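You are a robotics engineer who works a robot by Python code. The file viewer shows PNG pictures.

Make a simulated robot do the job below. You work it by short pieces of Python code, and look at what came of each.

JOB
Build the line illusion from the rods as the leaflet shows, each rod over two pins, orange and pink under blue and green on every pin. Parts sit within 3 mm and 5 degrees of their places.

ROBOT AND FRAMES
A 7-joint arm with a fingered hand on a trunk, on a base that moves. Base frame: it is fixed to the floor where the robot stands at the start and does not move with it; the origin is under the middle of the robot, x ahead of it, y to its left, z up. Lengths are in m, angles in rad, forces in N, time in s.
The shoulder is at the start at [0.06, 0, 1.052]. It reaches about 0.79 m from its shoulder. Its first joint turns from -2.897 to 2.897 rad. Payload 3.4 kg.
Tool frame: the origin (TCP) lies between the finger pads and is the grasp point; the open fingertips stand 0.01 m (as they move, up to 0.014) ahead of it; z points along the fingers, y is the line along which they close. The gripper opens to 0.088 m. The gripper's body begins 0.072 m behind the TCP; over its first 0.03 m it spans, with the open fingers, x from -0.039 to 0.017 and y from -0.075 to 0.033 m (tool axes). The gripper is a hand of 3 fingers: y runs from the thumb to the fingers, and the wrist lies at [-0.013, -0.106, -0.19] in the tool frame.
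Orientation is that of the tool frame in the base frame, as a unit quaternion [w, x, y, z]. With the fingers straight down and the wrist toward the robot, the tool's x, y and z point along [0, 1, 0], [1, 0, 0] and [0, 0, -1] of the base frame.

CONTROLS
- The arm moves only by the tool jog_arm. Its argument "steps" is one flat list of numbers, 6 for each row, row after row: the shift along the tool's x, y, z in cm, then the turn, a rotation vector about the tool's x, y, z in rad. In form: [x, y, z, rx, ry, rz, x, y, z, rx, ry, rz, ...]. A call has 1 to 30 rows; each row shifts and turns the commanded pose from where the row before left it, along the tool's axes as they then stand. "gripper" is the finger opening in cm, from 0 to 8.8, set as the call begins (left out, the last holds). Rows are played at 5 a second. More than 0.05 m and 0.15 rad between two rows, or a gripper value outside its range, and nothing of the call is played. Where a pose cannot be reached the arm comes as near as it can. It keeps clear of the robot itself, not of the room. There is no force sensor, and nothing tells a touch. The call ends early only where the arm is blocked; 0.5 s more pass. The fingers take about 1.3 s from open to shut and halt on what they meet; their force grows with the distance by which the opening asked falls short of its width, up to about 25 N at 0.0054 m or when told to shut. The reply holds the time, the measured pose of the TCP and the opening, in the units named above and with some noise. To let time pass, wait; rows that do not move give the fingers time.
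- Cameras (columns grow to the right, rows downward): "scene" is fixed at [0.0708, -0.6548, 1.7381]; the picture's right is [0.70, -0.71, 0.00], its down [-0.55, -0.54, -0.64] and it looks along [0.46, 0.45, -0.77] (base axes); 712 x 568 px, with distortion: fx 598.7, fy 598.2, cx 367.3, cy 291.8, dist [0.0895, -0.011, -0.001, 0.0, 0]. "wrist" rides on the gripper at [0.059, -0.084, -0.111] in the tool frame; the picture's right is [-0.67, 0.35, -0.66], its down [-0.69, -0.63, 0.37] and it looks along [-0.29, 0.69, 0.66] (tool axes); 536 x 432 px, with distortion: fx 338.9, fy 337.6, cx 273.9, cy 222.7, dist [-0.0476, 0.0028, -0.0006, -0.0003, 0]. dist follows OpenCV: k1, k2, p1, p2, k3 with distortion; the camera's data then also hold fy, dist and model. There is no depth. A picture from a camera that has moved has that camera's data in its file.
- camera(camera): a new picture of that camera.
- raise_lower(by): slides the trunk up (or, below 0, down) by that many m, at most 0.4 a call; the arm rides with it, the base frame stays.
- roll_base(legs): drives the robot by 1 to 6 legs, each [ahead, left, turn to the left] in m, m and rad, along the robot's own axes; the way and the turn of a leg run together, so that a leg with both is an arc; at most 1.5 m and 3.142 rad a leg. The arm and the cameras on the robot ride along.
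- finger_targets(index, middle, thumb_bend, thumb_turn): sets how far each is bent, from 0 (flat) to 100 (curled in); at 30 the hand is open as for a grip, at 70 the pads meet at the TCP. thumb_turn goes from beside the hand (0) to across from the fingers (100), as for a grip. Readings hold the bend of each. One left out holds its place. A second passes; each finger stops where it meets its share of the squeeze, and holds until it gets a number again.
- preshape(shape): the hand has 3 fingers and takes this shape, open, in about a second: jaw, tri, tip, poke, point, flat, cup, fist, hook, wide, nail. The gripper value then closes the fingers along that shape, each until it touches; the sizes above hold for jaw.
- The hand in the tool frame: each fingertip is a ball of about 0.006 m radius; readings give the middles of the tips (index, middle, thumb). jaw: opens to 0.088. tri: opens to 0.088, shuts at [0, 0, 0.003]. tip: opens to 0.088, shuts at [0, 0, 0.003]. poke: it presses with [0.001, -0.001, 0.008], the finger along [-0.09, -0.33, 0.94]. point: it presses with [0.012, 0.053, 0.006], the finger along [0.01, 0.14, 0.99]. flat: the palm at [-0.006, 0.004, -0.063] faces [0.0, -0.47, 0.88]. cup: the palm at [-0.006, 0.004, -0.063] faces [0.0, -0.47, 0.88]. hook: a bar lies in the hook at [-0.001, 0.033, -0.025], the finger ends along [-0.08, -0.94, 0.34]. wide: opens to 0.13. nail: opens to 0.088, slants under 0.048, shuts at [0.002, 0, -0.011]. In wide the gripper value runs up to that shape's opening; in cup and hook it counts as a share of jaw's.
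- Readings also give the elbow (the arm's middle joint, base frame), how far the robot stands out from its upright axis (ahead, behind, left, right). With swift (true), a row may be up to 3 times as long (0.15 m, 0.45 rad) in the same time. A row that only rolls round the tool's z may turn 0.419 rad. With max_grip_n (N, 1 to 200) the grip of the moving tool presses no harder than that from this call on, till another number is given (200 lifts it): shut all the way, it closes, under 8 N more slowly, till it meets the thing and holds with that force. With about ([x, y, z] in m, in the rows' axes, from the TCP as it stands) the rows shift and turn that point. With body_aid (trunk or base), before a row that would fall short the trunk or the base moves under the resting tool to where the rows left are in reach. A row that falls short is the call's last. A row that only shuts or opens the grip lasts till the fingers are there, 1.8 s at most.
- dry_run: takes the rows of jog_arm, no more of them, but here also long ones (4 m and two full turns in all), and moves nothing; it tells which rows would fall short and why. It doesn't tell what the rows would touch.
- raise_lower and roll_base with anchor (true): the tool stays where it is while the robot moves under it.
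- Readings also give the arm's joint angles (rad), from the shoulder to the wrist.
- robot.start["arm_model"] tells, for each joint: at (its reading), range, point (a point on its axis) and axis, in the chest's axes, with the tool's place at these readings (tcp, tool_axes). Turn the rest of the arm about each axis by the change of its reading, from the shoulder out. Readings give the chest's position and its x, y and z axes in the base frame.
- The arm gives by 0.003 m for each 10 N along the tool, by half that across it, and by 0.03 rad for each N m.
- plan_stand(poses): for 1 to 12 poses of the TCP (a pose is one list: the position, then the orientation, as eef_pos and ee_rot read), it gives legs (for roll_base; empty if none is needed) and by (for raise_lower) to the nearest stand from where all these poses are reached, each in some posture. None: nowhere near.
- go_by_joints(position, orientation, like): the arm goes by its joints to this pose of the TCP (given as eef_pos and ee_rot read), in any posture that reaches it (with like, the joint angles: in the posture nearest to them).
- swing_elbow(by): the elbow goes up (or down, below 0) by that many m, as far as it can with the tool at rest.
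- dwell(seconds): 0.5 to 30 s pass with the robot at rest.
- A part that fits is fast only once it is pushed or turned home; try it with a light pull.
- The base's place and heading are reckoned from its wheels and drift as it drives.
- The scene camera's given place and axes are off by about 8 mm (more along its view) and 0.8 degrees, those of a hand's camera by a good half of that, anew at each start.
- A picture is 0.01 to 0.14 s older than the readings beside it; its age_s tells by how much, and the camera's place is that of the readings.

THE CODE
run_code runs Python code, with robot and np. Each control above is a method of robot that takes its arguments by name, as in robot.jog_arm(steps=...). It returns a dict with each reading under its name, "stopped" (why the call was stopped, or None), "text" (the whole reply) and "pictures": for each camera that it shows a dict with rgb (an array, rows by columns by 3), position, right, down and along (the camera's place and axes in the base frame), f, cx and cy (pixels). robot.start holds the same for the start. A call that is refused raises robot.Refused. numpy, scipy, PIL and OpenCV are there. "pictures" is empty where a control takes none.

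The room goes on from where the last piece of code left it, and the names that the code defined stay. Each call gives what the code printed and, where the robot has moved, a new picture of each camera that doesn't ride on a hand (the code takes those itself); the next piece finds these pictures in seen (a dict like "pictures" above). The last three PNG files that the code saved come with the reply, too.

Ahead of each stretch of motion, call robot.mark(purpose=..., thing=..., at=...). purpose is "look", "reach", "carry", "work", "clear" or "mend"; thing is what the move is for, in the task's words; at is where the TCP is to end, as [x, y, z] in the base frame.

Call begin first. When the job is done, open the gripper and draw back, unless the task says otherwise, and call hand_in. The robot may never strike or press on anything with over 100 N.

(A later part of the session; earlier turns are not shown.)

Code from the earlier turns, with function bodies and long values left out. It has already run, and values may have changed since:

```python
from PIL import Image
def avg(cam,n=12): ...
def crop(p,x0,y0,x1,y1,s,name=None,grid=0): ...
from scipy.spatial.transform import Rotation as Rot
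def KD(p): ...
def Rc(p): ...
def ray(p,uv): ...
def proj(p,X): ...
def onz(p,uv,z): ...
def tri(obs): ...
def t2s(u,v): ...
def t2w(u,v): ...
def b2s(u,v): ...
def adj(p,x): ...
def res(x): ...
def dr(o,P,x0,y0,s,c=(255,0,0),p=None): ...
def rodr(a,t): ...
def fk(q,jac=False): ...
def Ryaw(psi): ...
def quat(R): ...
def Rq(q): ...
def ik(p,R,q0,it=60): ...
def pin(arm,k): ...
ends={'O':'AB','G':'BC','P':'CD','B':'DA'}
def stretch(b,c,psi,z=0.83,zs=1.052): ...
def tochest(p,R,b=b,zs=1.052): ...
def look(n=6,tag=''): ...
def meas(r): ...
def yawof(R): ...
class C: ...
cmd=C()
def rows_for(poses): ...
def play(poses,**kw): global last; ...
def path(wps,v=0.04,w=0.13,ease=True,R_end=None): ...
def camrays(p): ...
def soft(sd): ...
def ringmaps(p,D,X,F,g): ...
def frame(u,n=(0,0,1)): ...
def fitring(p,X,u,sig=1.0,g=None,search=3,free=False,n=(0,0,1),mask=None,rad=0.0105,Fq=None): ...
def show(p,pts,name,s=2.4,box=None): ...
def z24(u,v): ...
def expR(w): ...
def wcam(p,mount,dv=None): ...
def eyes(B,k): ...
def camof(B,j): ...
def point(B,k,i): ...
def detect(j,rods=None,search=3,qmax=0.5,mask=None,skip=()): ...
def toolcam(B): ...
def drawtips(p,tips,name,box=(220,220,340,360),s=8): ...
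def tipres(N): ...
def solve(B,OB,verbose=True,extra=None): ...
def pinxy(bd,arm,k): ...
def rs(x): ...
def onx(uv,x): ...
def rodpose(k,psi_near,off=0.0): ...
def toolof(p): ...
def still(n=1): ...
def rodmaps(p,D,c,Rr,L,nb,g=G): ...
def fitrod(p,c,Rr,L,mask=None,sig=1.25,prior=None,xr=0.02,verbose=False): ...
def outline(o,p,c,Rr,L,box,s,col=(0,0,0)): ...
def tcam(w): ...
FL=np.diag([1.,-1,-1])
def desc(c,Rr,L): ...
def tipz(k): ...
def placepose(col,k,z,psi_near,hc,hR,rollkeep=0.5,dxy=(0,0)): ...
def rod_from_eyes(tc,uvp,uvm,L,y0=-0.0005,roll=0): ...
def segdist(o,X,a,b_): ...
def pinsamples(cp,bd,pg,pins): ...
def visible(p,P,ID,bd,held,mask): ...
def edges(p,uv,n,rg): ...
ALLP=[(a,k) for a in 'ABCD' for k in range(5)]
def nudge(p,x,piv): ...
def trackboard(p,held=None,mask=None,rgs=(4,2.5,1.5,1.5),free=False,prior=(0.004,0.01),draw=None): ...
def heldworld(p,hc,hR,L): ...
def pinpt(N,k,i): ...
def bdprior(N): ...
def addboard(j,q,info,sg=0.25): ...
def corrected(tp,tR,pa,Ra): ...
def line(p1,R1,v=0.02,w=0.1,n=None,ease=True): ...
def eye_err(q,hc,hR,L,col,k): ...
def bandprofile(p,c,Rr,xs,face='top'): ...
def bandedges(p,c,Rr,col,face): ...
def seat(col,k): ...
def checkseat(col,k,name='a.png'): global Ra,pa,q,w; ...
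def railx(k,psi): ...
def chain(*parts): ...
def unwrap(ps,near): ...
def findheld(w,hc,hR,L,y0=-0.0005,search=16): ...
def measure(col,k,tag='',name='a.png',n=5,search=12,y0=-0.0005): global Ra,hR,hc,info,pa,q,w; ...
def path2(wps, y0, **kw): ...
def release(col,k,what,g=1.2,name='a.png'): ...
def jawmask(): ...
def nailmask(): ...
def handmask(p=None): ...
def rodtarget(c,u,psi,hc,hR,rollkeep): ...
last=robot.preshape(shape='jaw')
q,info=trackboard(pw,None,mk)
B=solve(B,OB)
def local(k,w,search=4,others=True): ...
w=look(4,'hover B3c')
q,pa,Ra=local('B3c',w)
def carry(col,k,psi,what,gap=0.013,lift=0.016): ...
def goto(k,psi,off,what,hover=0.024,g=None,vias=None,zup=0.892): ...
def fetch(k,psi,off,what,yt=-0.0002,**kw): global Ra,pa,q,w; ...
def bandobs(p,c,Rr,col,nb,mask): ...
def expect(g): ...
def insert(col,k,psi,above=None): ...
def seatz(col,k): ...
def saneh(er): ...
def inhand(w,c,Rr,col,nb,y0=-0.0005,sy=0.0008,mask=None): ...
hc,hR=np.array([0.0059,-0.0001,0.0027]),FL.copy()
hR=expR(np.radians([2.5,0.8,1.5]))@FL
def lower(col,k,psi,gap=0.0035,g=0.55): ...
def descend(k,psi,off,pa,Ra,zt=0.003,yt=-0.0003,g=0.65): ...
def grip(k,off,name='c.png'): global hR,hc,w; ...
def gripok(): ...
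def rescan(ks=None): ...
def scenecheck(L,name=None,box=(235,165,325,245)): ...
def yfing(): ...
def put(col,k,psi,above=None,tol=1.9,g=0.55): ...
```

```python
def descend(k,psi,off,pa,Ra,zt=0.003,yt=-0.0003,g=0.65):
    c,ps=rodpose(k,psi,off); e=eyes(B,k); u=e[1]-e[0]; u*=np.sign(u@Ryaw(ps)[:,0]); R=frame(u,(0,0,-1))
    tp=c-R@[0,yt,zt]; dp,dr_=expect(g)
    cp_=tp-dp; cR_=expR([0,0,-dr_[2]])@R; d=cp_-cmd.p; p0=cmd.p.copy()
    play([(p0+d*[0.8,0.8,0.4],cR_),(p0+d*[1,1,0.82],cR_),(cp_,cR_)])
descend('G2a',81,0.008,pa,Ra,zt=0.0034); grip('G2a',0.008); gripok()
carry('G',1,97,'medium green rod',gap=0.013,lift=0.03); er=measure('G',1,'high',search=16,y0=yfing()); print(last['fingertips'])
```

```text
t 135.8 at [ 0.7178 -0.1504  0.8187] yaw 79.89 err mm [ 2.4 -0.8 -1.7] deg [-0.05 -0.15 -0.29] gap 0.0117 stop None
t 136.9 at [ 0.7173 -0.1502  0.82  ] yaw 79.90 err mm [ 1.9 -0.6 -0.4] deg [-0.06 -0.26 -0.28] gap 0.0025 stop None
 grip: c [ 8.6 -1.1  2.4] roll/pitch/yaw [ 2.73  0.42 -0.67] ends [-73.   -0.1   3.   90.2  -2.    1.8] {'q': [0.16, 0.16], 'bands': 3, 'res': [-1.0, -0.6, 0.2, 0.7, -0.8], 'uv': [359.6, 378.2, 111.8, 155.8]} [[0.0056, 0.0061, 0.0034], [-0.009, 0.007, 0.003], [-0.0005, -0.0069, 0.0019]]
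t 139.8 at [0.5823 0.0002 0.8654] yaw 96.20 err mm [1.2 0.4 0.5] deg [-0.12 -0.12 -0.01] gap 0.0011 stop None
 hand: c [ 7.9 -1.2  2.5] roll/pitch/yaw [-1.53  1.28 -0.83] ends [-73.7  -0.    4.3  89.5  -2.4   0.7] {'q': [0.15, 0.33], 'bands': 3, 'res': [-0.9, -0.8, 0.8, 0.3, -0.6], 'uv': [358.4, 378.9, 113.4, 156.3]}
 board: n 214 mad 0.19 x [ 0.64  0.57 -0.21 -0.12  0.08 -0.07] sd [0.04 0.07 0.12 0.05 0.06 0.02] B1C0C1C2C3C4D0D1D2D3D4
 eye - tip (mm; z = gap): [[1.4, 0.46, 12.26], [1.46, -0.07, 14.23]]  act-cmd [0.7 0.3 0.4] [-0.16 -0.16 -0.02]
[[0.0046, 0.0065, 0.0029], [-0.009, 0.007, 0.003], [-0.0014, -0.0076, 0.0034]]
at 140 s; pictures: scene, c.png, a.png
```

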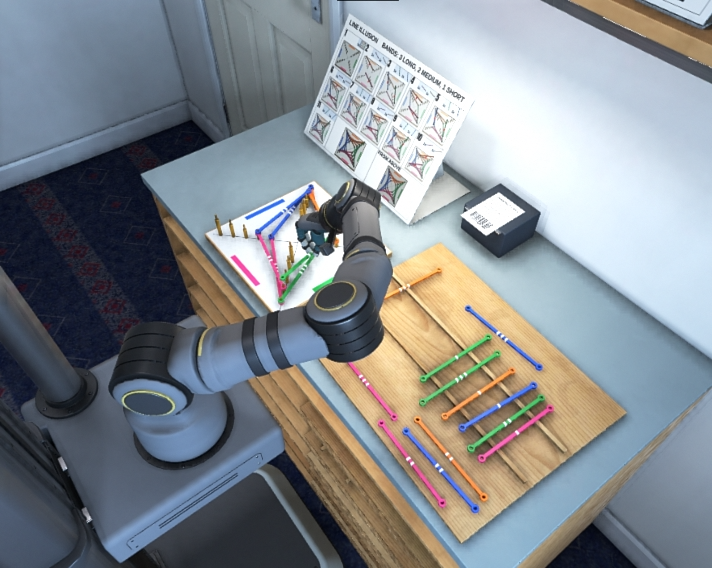

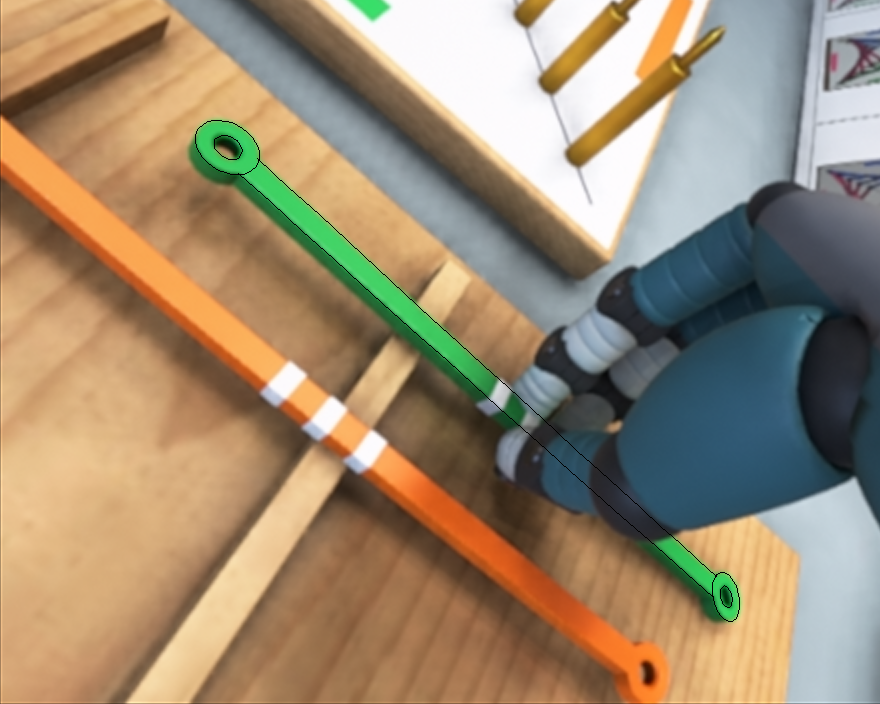

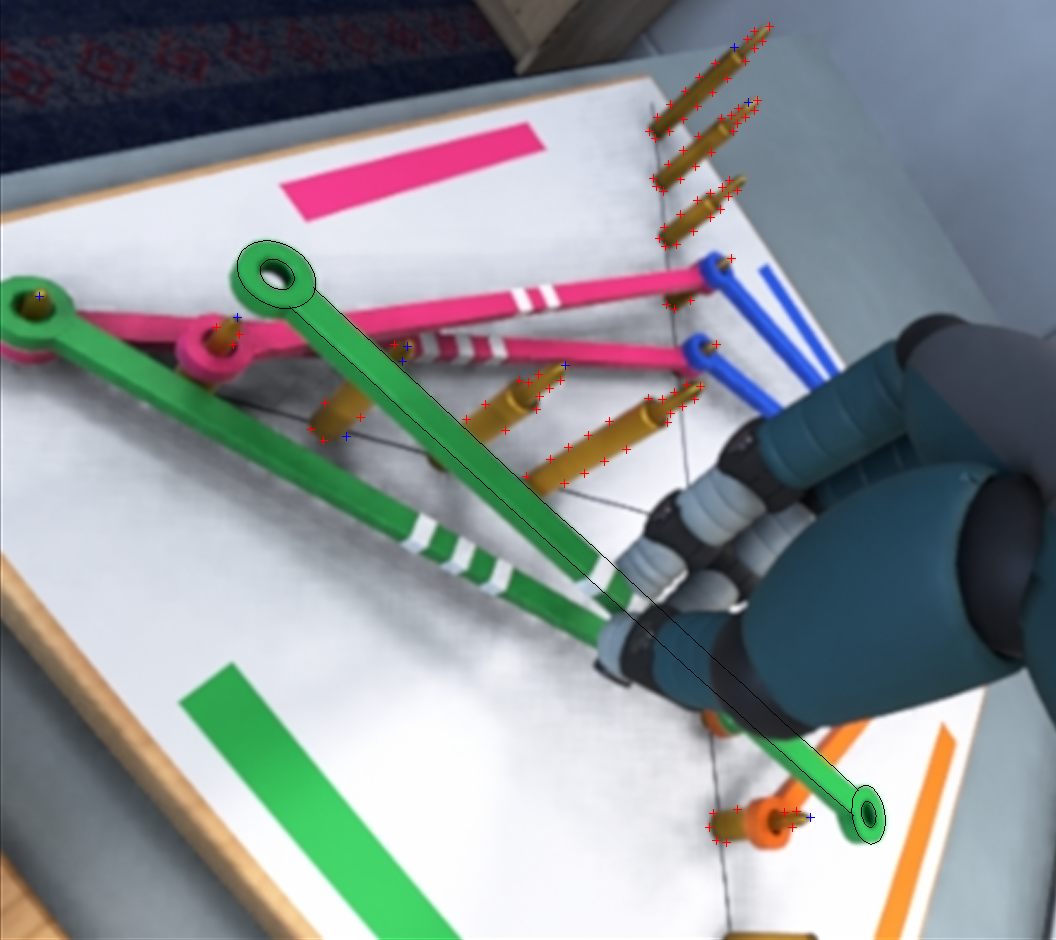

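```python
def placepose(col,k,z,psi_near,hc,hR,rollkeep=None,dxy=(0,0)):
    a,b_=[pinxy(B['bd'],arm,k) for arm in ends[col]]; u=np.r_[b_-a,0]; u/=np.linalg.norm(u); u*=np.sign(u@Ryaw(psi_near)[:,0])
    roll=Rot.from_matrix(hR@FL).as_rotvec()[0]; keep=np.clip(roll,-0.11,0.11)
    Rr=frame(u)@expR([keep,0,0]); R=Rr@hR.T
    return np.r_[(a+b_)/2+dxy,z]-R@hc,R
print(put('G',1,97))
```

```text
t 140.6 at [ 0.582  -0.0014  0.8563] yaw 96.08 err mm [ 2.5 -1.2  0.9] deg [ 0.07 -0.19  0.01] gap 0.0011 stop None
 hand: c [ 7.9 -1.3  2.5] roll/pitch/yaw [-1.63  1.24 -0.79] ends [-73.7  -0.1   4.3  89.5  -2.4   0.8] {'q': [0.3, 0.34], 'bands': 3, 'res': [-0.7, -0.8, 0.8, 0.3, -0.7], 'uv': [358.4, 379.0, 113.3, 156.3]}
 board: n 219 mad 0.19 x [ 0.67  0.12  0.49  0.22 -0.14 -0.04] sd [0.04 0.08 0.11 0.04 0.05 0.02] B1C0C2C3C4D0D1D2D3D4
 eye - tip (mm; z = gap): [[0.88, 0.04, 3.92], [0.92, -0.41, 2.62]]  act-cmd [ 1.8 -0.1  0.1] [ 0.17 -0.48  0.15]
[[0.005, 0.0063, 0.0024], [-0.009, 0.007, 0.003], [-0.0014, -0.0076, 0.0034]]
t 141.7 at [ 0.5813 -0.001   0.8472] yaw 96.08 err mm [ 2.5 -1.   2.1] deg [-0.15 -0.32  0.1 ] gap 0.0013 stop None
 hand: c [ 8.1 -1.   2.5] roll/pitch/yaw [-3.06  1.33 -0.39] ends [-73.5  -0.4   4.4  89.7  -1.6   0.6] {'q': [0.4, 0.37], 'bands': 3, 'res': [0.7, -0.7, 0.5, 0.3, -1.0], 'uv': [358.0, 379.3, 114.5, 154.6]}
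 board: n 216 mad 0.19 x [ 0.62  0.63 -1.08  0.25 -0.15 -0.03] sd [0.03 0.1  0.11 0.04 0.05 0.02] B1C0C2C3C4D0D1D2D3D4
 eye - tip (mm; z = gap): [[-0.19, -0.18, -5.62], [-0.28, 0.48, -6.9]]  act-cmd [ 1.6 -0.1  0.8] [ 0.14 -0.57  0.23]
True
at 142 s; pictures: scene, b.png, a.png
```

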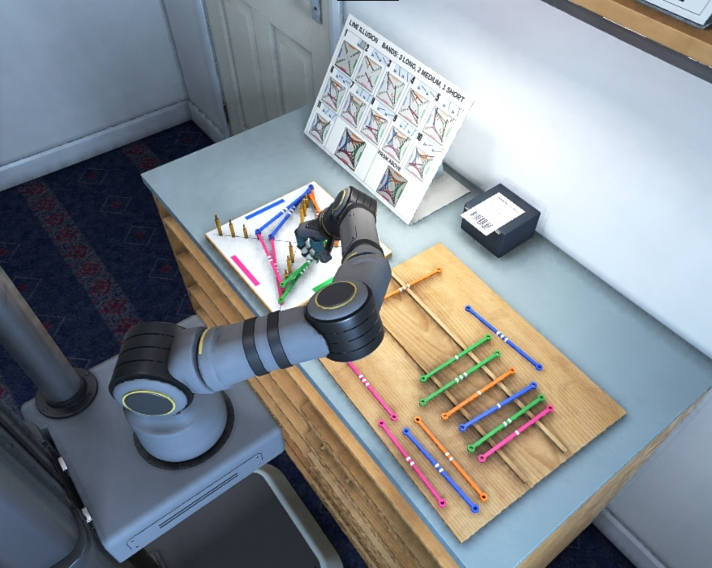

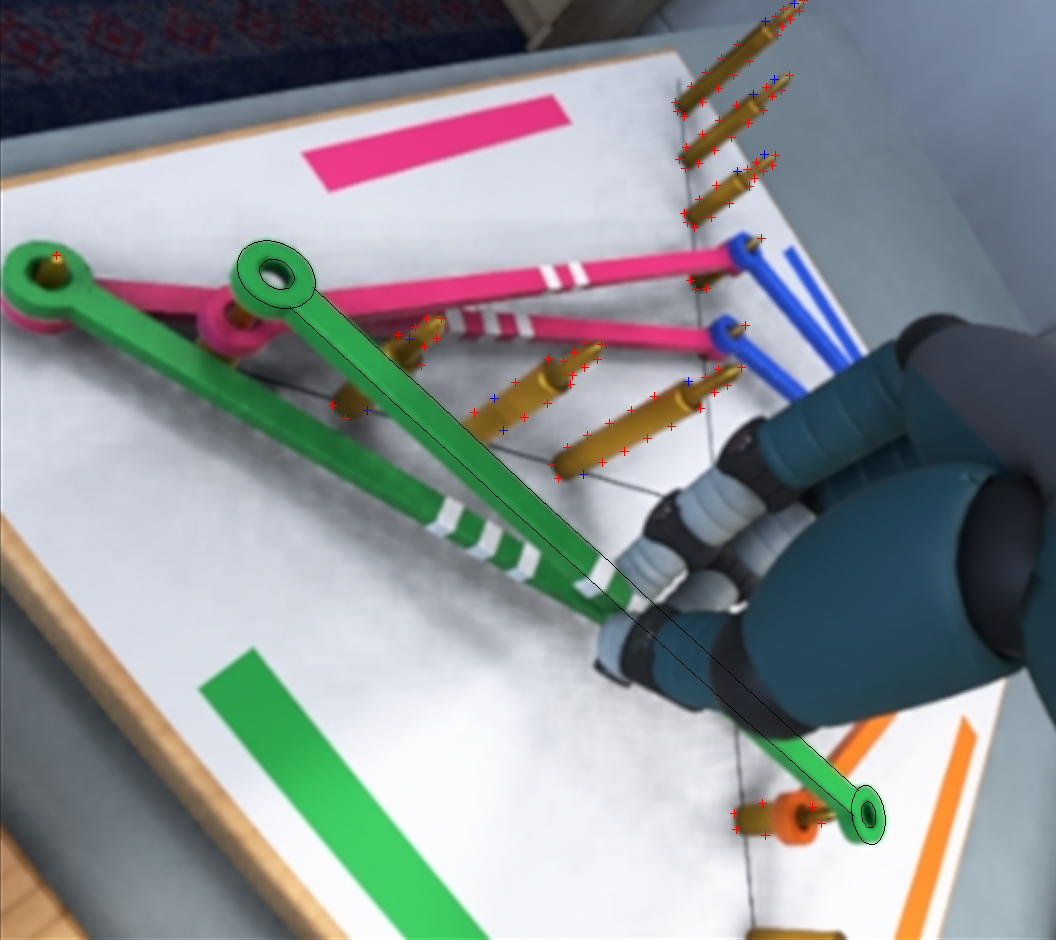

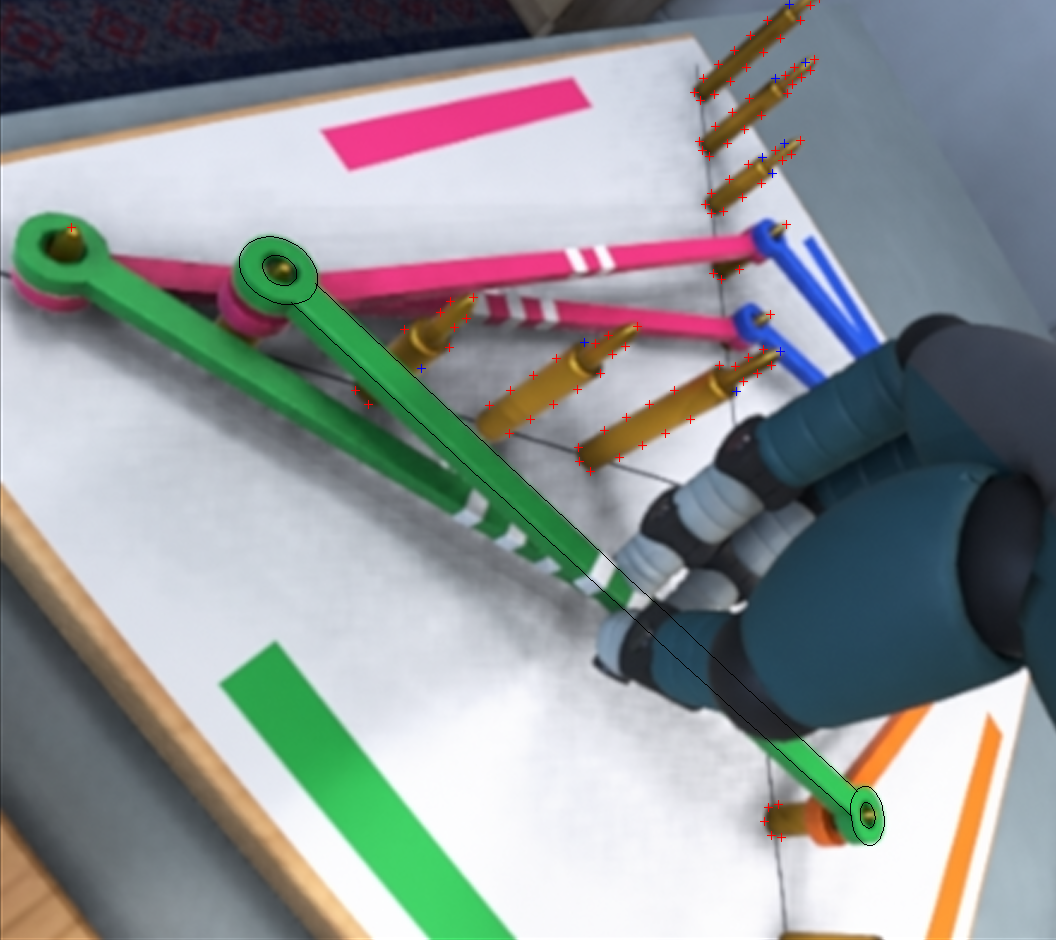

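```python
release('G',1,'medium green rod',name='b.png')
fetch('O1',81,0.007,'short orange rod')
print(last['joint angles'])
```

```text
t 143.0 at [ 0.581  -0.0011  0.8472] yaw 96.08 err mm [ 2.2 -1.1  2.1] deg [-0.15 -0.32  0.1 ] gap 0.0108 stop None
 seat: eye offsets across the sight, mm [([0.2, 0.2], 0.51), ([-0.1, -0.3], 0.46)] board n 221 mad 0.19
t 147.5 at [ 0.5958 -0.4309  0.8438] yaw 80.02 err mm [ 2.  -0.7  0.9] deg [-0.12 -0.1  -0.23] gap 0.0113 stop None
 local: [(('O1', 0), [0.0, 0.0]), (('O1', 1), [0.0, -0.0])] 7 rod in tool [ 88.2   0.4  23.8 -70.2   1.   24.9] act-cmd [ 1.7 -1.   0.4]
[[0.0052, 0.0127, 0.0035], [-0.0102, 0.0116, 0.0041], [-0.0001, -0.0133, 0.0029]]
[0.976, 1.491, 1.267, 0.7, -0.665, 1.623, -1.869]
at 147 s; pictures: scene, b.png, c.png
```

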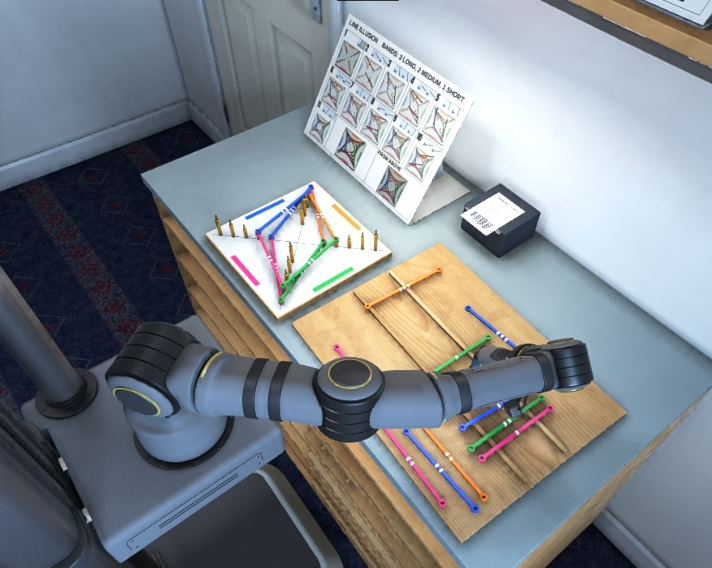

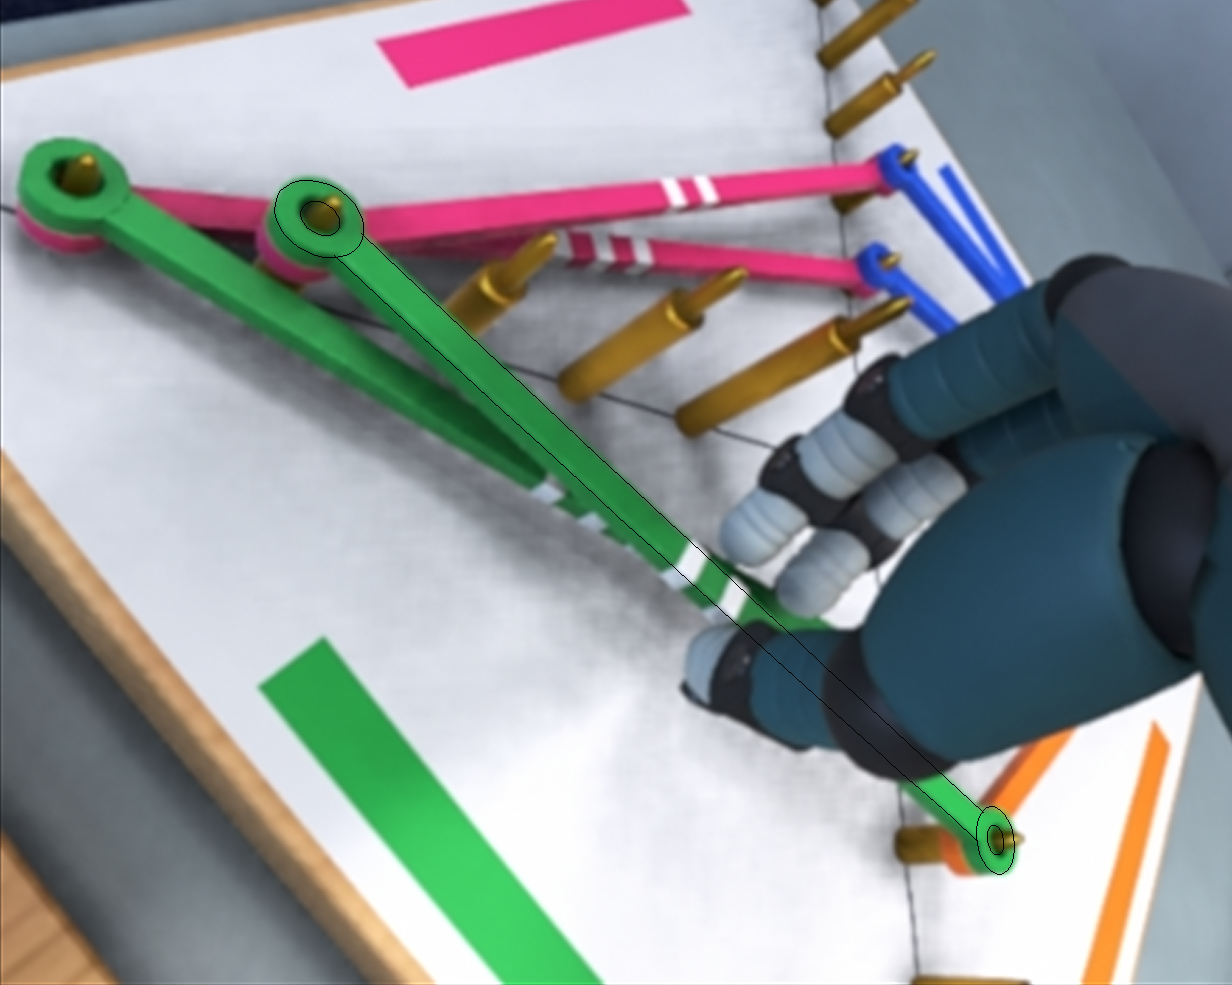

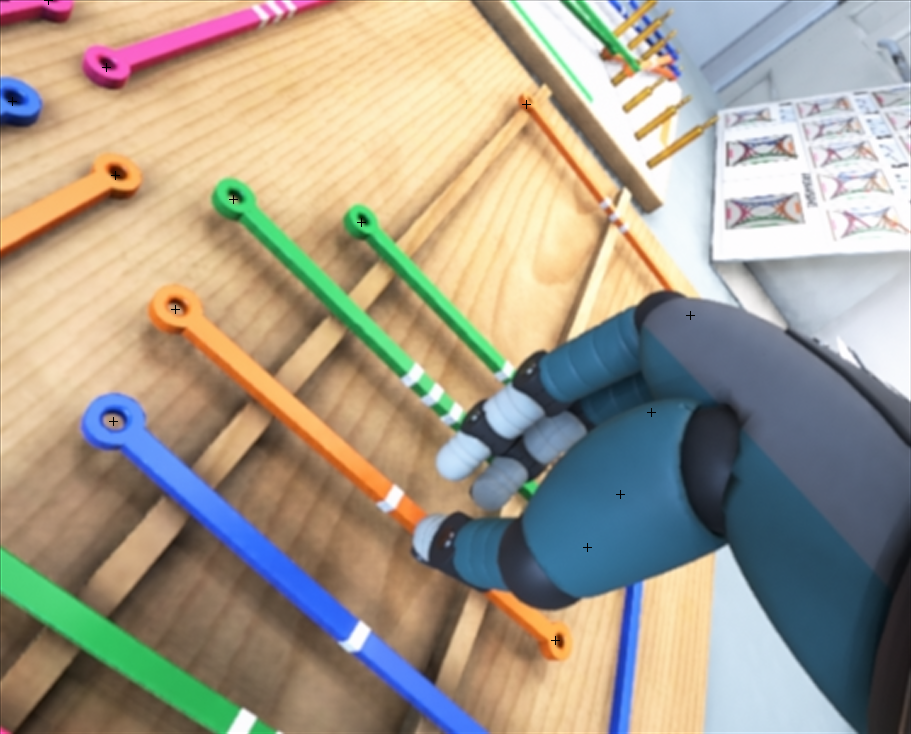

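```python
MEANP=np.array([0.0013,-0.0003,0.0001])
def saneh(er):
    e=np.degrees(Rot.from_matrix(hR@FL).as_rotvec()); assert np.abs(er[:,:2]).max()<8 and abs(e[0])<12 and abs(e[1])<5 and info['mad']<0.4,'odd measure'
descend('O1',81,0.007,pa,Ra); grip('O1',0.007); gripok()
carry('O',2,-7,'short orange rod',gap=0.013); er=measure('O',2,'high',search=16,y0=yfing()); saneh(er)
print(put('O',2,-7))
```

```text
t 148.4 at [ 0.5945 -0.4295  0.8211] yaw 80.48 err mm [ 2.2 -0.4 -0.5] deg [-0.02 -0.23  0.06] gap 0.0113 stop None
t 149.5 at [ 0.5945 -0.4294  0.821 ] yaw 80.48 err mm [ 2.2 -0.3 -0.6] deg [-0.01 -0.11  0.06] gap 0.0022 stop None
 grip: c [ 6.9 -1.5  1.6] roll/pitch/yaw [ 2.41 -0.04 -1.49] ends [-72.3   0.6   1.6  86.   -3.5   1.7] {'q': [0.35, 0.38], 'bands': 1, 'res': [1.4, -1.0, -0.3], 'uv': [361.2, 376.1, 117.7, 165.2]} [[0.0055, 0.0056, 0.0033], [-0.0092, 0.0068, 0.0025], [0.0001, -0.0083, 0.0026]]
t 154.1 at [0.6842 0.0577 0.8751] yaw -8.60 err mm [3.  0.7 0.5] deg [ 0.23 -0.1   0.06] gap 0.0019 stop None
 hand: c [ 6.3 -1.4  1.9] roll/pitch/yaw [ 1.05  0.97 -0.08] ends [-72.9  -1.3   3.2  85.5  -1.5   0.6] {'q': [0.36, 0.5], 'bands': 1, 'res': [-1.6, -0.4, 0.5], 'uv': [358.8, 380.2, 123.1, 162.3]}
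 board: n 185 mad 0.25 x [ 0.77 -0.44 -0.36  0.18 -0.03  0.08] sd [0.05 0.04 0.09 0.04 0.08 0.02] A0A1A2A3A4B0B1B2B3B4
 eye - tip (mm; z = gap): [[-0.35, 0.07, 10.72], [3.44, -0.49, 14.27]]  act-cmd [ 1.6  0.4 -0.3] [ 0.31 -0.03  0.03]
t 155.0 at [0.6829 0.0572 0.8657] yaw -7.22 err mm [ 2.9 -0.4  0.1] deg [-0.09 -0.14 -0.  ] gap 0.0019 stop None
 hand: c [ 6.2 -1.5  2. ] roll/pitch/yaw [ 3.74  1.1  -0.18] ends [-72.9  -1.3   3.5  85.4  -1.7   0.5] {'q': [0.34, 0.48], 'bands': 1, 'res': [-1.3, -0.5, 0.5], 'uv': [358.4, 380.2, 123.0, 162.5]}
 board: n 178 mad 0.30 x [-0.72 -0.31 -0.44 -0.26 -0.58  0.02] sd [0.05 0.03 0.09 0.04 0.07 0.02] A0A1A2A3A4B0B1B2B3B4
 eye - tip (mm; z = gap): [[0.96, -1.88, 3.79], [0.46, -1.82, 2.33]]  act-cmd [ 2.2 -1.7 -0.3] [-0.58 -0.66  0.08]
[[0.0055, 0.0055, 0.0027], [-0.0093, 0.0059, 0.0032], [0.0001, -0.0083, 0.0026]]
OFF - not inserting
False
at 155 s; pictures: scene, c.png, a.png, b.png
```

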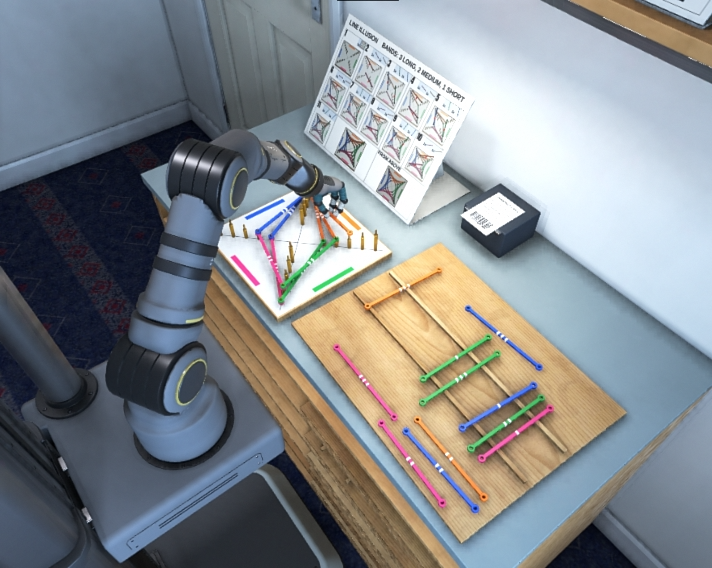

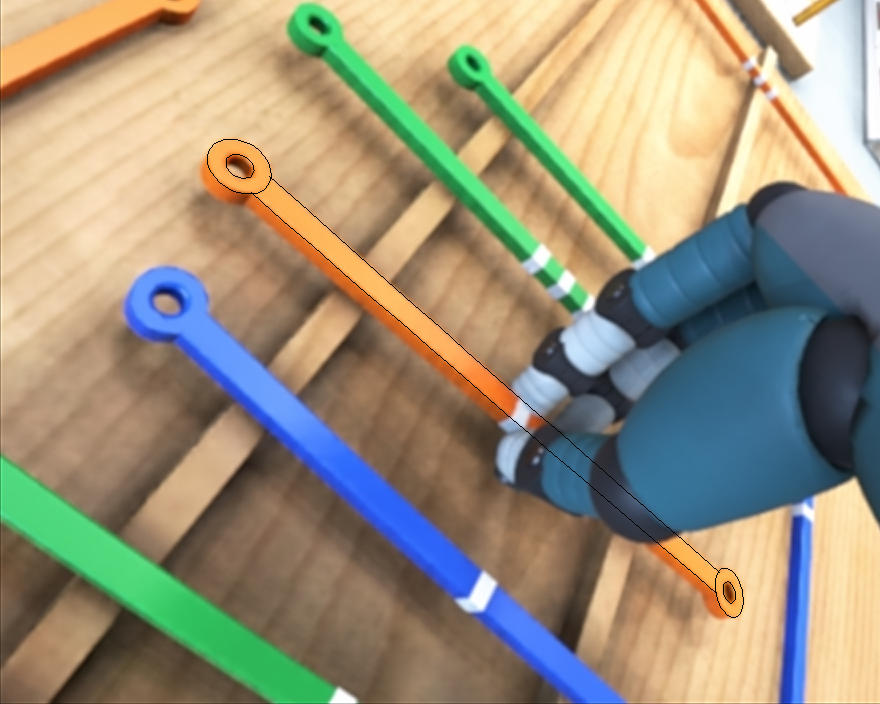

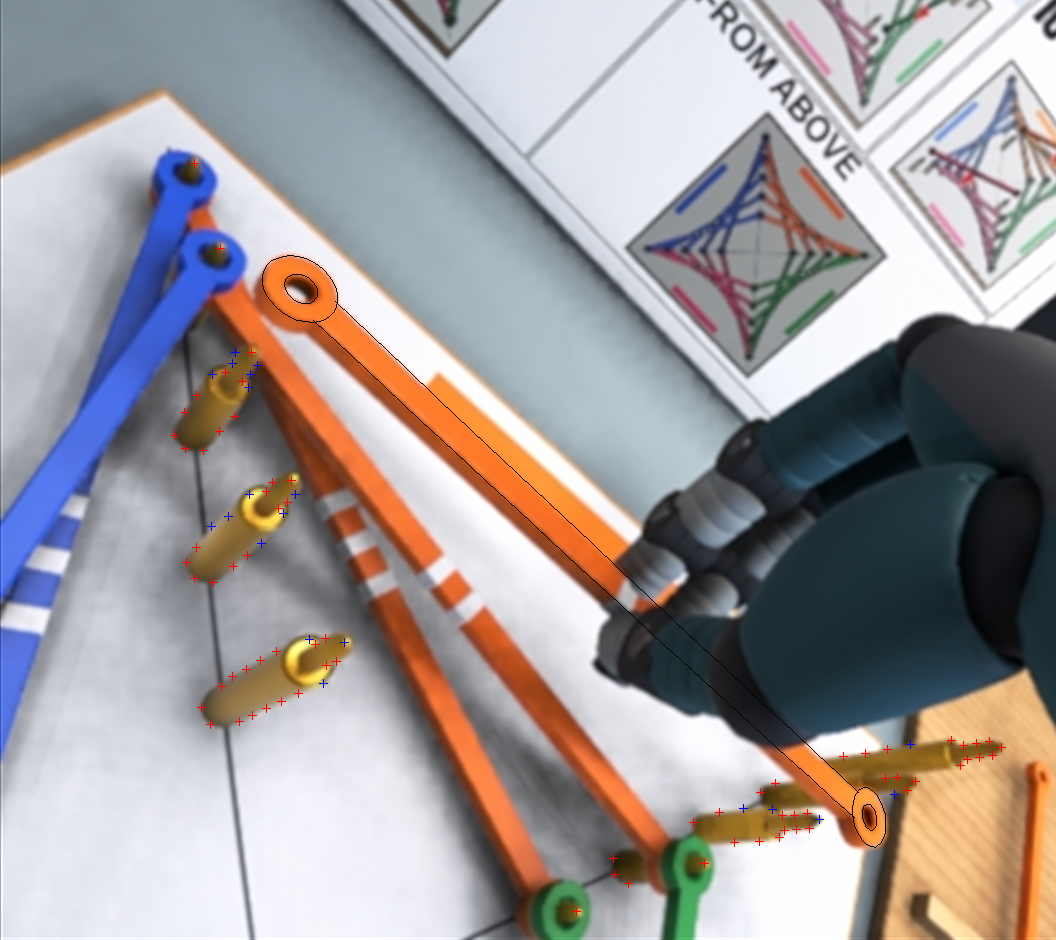

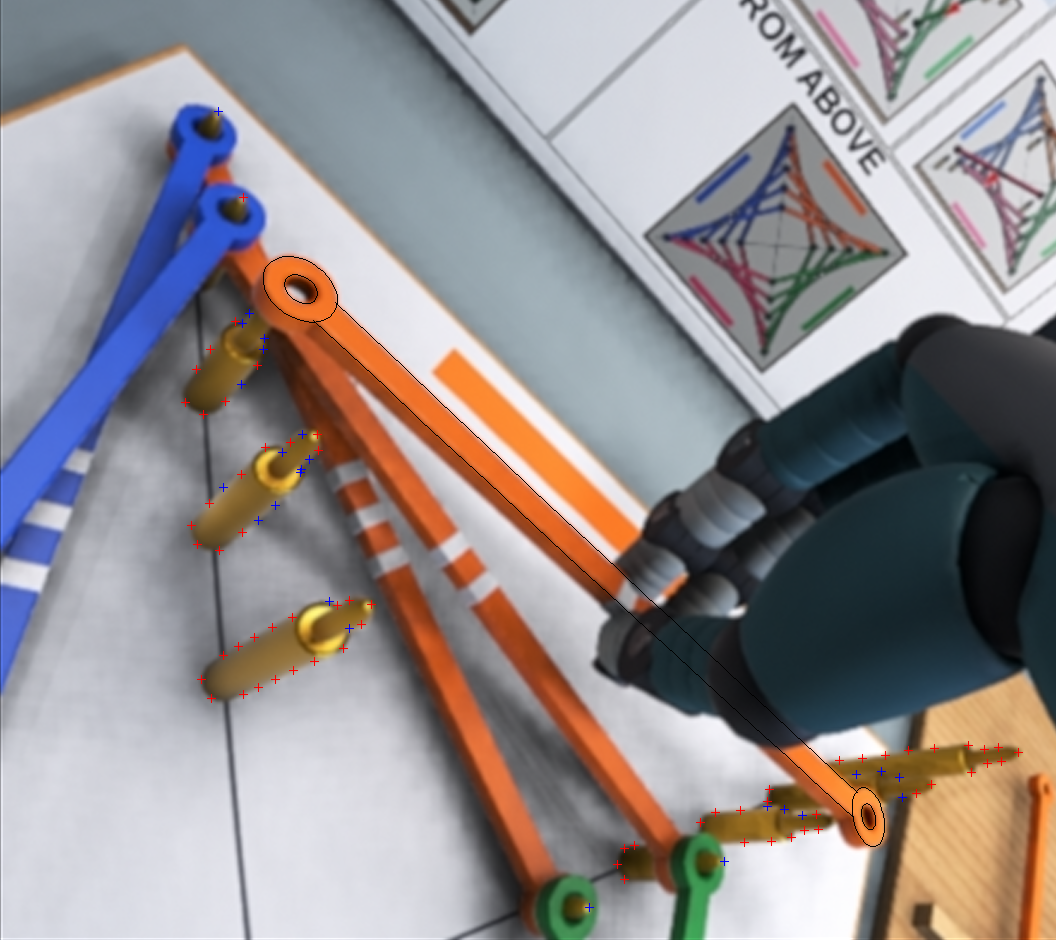

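```python
L1=B['L'][0]
p=wcam(w,B['M'])
for pr in ((0.004,0.01),(0.0008,0.0012),(0.0004,0.0006)):
    q_,i_=trackboard(p,heldworld(p,hc,hR,L1),handmask(),rgs=(4,2.5,1.5,1.5),prior=pr); print(pr,i_['n'],round(i_['mad'],2),np.r_[i_['x'][:3]*1000,np.degrees(i_['x'][3:])].round(2),eye_err(q_,hc,hR,L1,'O',2).round(2).tolist(),i_['by'])
scenecheck(L1,'b.png',(290,170,380,260))
box=(60,60,200,340); o=crop(w,*box,4.5)
for a,k in ALLP:
    xy=pinxy(B['bd'],a,k); dr(o,[np.r_[xy,B['bd'][3]],np.r_[xy,tipz(k)]],box[0],box[1],4.5,(255,0,0),q); dr(o,[np.r_[xy,B['bd'][3]],np.r_[xy,tipz(k)]],box[0],box[1],4.5,(0,255,255),q_)
Image.fromarray(o).save('a.png')
```

```text
(0.004, 0.01) 175 0.23 [-0.61 -0.44  0.37  0.19 -0.18  0.03] [[1.06, -2.0, 4.1], [0.54, -1.93, 3.74]] {'t': 0.05, 'p': 0.05, 'b': 0.18, 's': 0.53, 'e': 0.1}
(0.0008, 0.0012) 177 0.27 [-0.5  -0.47  0.17  0.08 -0.06 -0.  ] [[1.13, -2.03, 4.06], [0.68, -1.97, 3.35]] {'t': 0.09, 'p': 0.09, 'b': 0.16, 's': 0.65, 'e': 0.28}
(0.0004, 0.0006) 177 0.29 [-0.47 -0.47  0.08  0.03 -0.02 -0.01] [[1.16, -2.03, 4.04], [0.73, -1.97, 3.18]] {'t': 0.13, 'p': 0.06, 'b': 0.08, 's': 0.56, 'e': 0.19}
  scene eye 0 [-0.4  0.6] 0.37
  scene eye 1 [3.3 3.3] 0.92
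code5:8: RuntimeWarning: invalid value encountered in cast
  uv=proj(p or S1,P); uv=((uv-[x0,y0]+0.5)*s-0.5).round().astype(np.int32); cv2.polylines(o,[uv],False,c,1)
at 155 s; pictures: b.png, a.png
```

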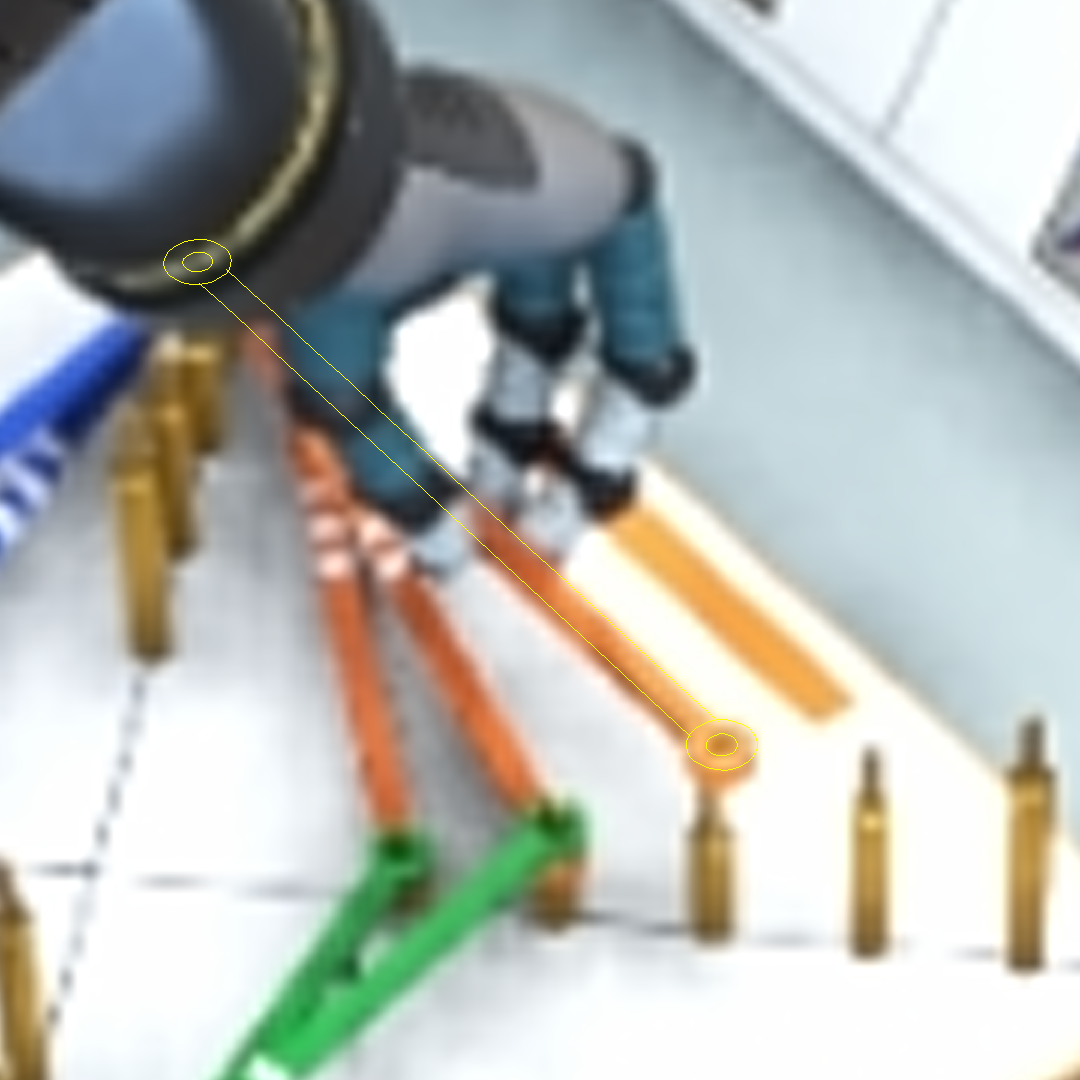

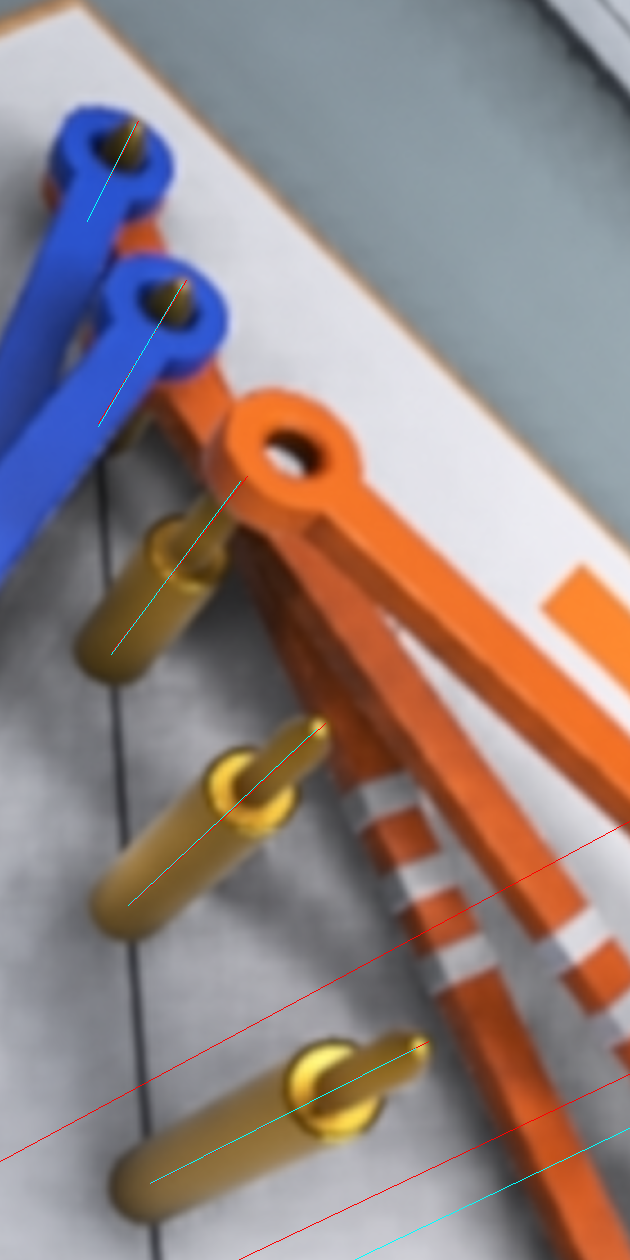

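```python
_tb=trackboard
def trackboard(p,held=None,mask=None,rgs=(4,2.5,1.5,1.5),free=False,prior=(0.001,0.0015),draw=None): return _tb(p,held,mask,rgs,free,prior)
q,info=trackboard(p,heldworld(p,hc,hR,L1),handmask()); pa,Ra=toolof(q)
insert('O',2,-7); er=measure('O',2,'in',search=8,y0=yfing())
```

```text
t 156.0 at [0.6818 0.0582 0.8524] yaw -7.05 err mm [ 2.5 -0.9 -0.7] deg [-0.25 -0.13  0.26] gap 0.0021 stop None
 hand: c [ 6.  -1.6  2.3] roll/pitch/yaw [ 5.2  -0.41 -0.3 ] ends [-73.2  -1.1   1.8  85.2  -2.    2.9] {'q': [0.34, 0.52], 'bands': 1, 'res': [1.4, -0.7, -0.3], 'uv': [361.4, 380.0, 120.8, 166.3]}
 board: n 157 mad 0.27 x [-1.49  0.55  0.11  0.1  -0.04  0.02] sd [0.04 0.04 0.09 0.04 0.05 0.02] A1A2A3A4B0B1B2B3B4
 eye - tip (mm; z = gap): [[0.9, -0.69, -6.39], [-0.16, -0.62, -10.98]]  act-cmd [ 2.7 -1.8  0.7] [-0.15 -0.23  0.21]
at 156 s; pictures: scene, a.png
```

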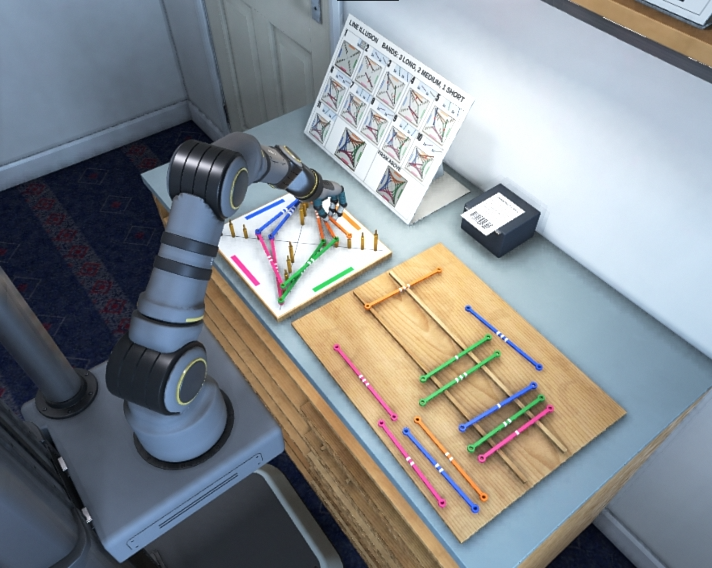

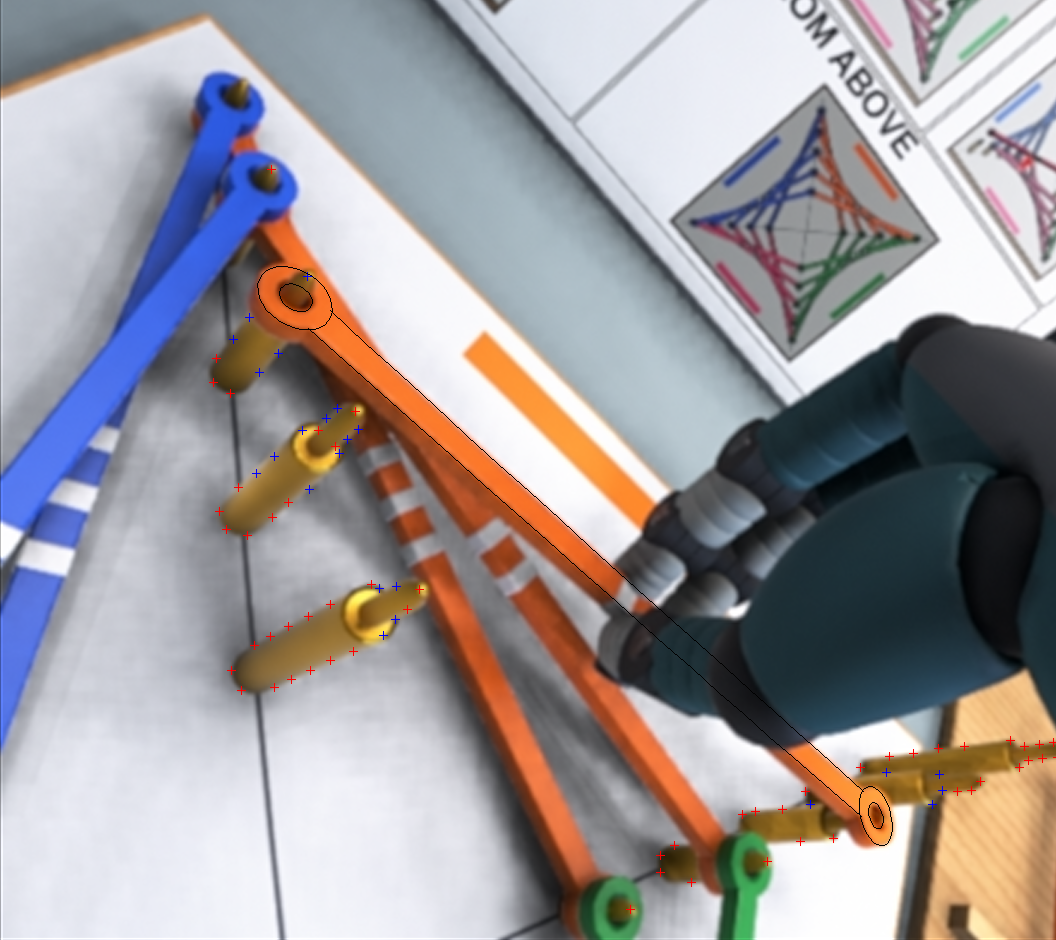

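```python
MEANP=np.array([0.0016,-0.0005,0.0001])
def put(col,k,psi,above=None,tol=2.5,g=0.55):
    lower(col,k,psi,g=g); er=measure(col,k,'low',search=12,name='b.png',y0=yfing()); print(last['fingertips'])
    if np.linalg.norm(er[:,:2],axis=1).max()>tol or np.linalg.norm(er[0,:2]-er[1,:2])>2.6 or info['mad']>0.4 or abs(er[0,2]-er[1,2])>3:
        print('OFF - not inserting'); return False
    insert(col,k,psi,above); er=measure(col,k,'in',search=8,y0=yfing())
    return er[:,2].max()<-3.5 and np.linalg.norm(er[:,:2],axis=1).max()<2
def insert(col,k,psi,above=None):
    above=above if above is not None else (0.0055 if col in 'OP' else 0.003)
    tp,tR=placepose(col,k,seatz(col,k)+above,psi,hc,hR); d=(tp+tR@hc)-(pa+Ra@hc); n=np.linalg.norm(d[:2]); d[:2]*=max(0.7,1-0.0003/n); p0=cmd.p.copy()
    dy=Rot.from_matrix(tR@Ra.T).as_rotvec()[2]; R1=expR([0,0,0.65*dy])@cmd.R
    play([(p0+d*[1,1,0.12],R1),(p0+d*[1,1,0.55],R1),(p0+d,R1)])
release('O',2,'short orange rod',name='b.png')
fetch('P1',-99,0.007,'short pink rod')
```

```text
t 157.2 at [0.6818 0.0583 0.8524] yaw -7.05 err mm [ 2.5 -0.8 -0.7] deg [-0.25 -0.13  0.26] gap 0.0115 stop None
 seat: eye offsets across the sight, mm [([0.9, -0.3], 0.5), ([0.6, -0.6], 0.44)] board n 165 mad 0.25
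t 162.4 at [ 0.565  -0.5205  0.8453] yaw -99.64 err mm [ 0.6 -1.9  2.3] deg [0.01 0.11 0.11] gap 0.0119 stop None
 local: [(('P1', 0), [-0.0, 0.0]), (('P1', 1), [-0.0, 0.0])] 5 rod in tool [-72.7  -2.8  25.9  85.6  -2.2  25.6] act-cmd [ 0.2 -2.6  1.7]
[[0.005, 0.0119, 0.0027], [-0.0091, 0.0115, 0.0036], [0.0, -0.0133, 0.0016]]
at 162 s; pictures: scene, b.png, c.png
```

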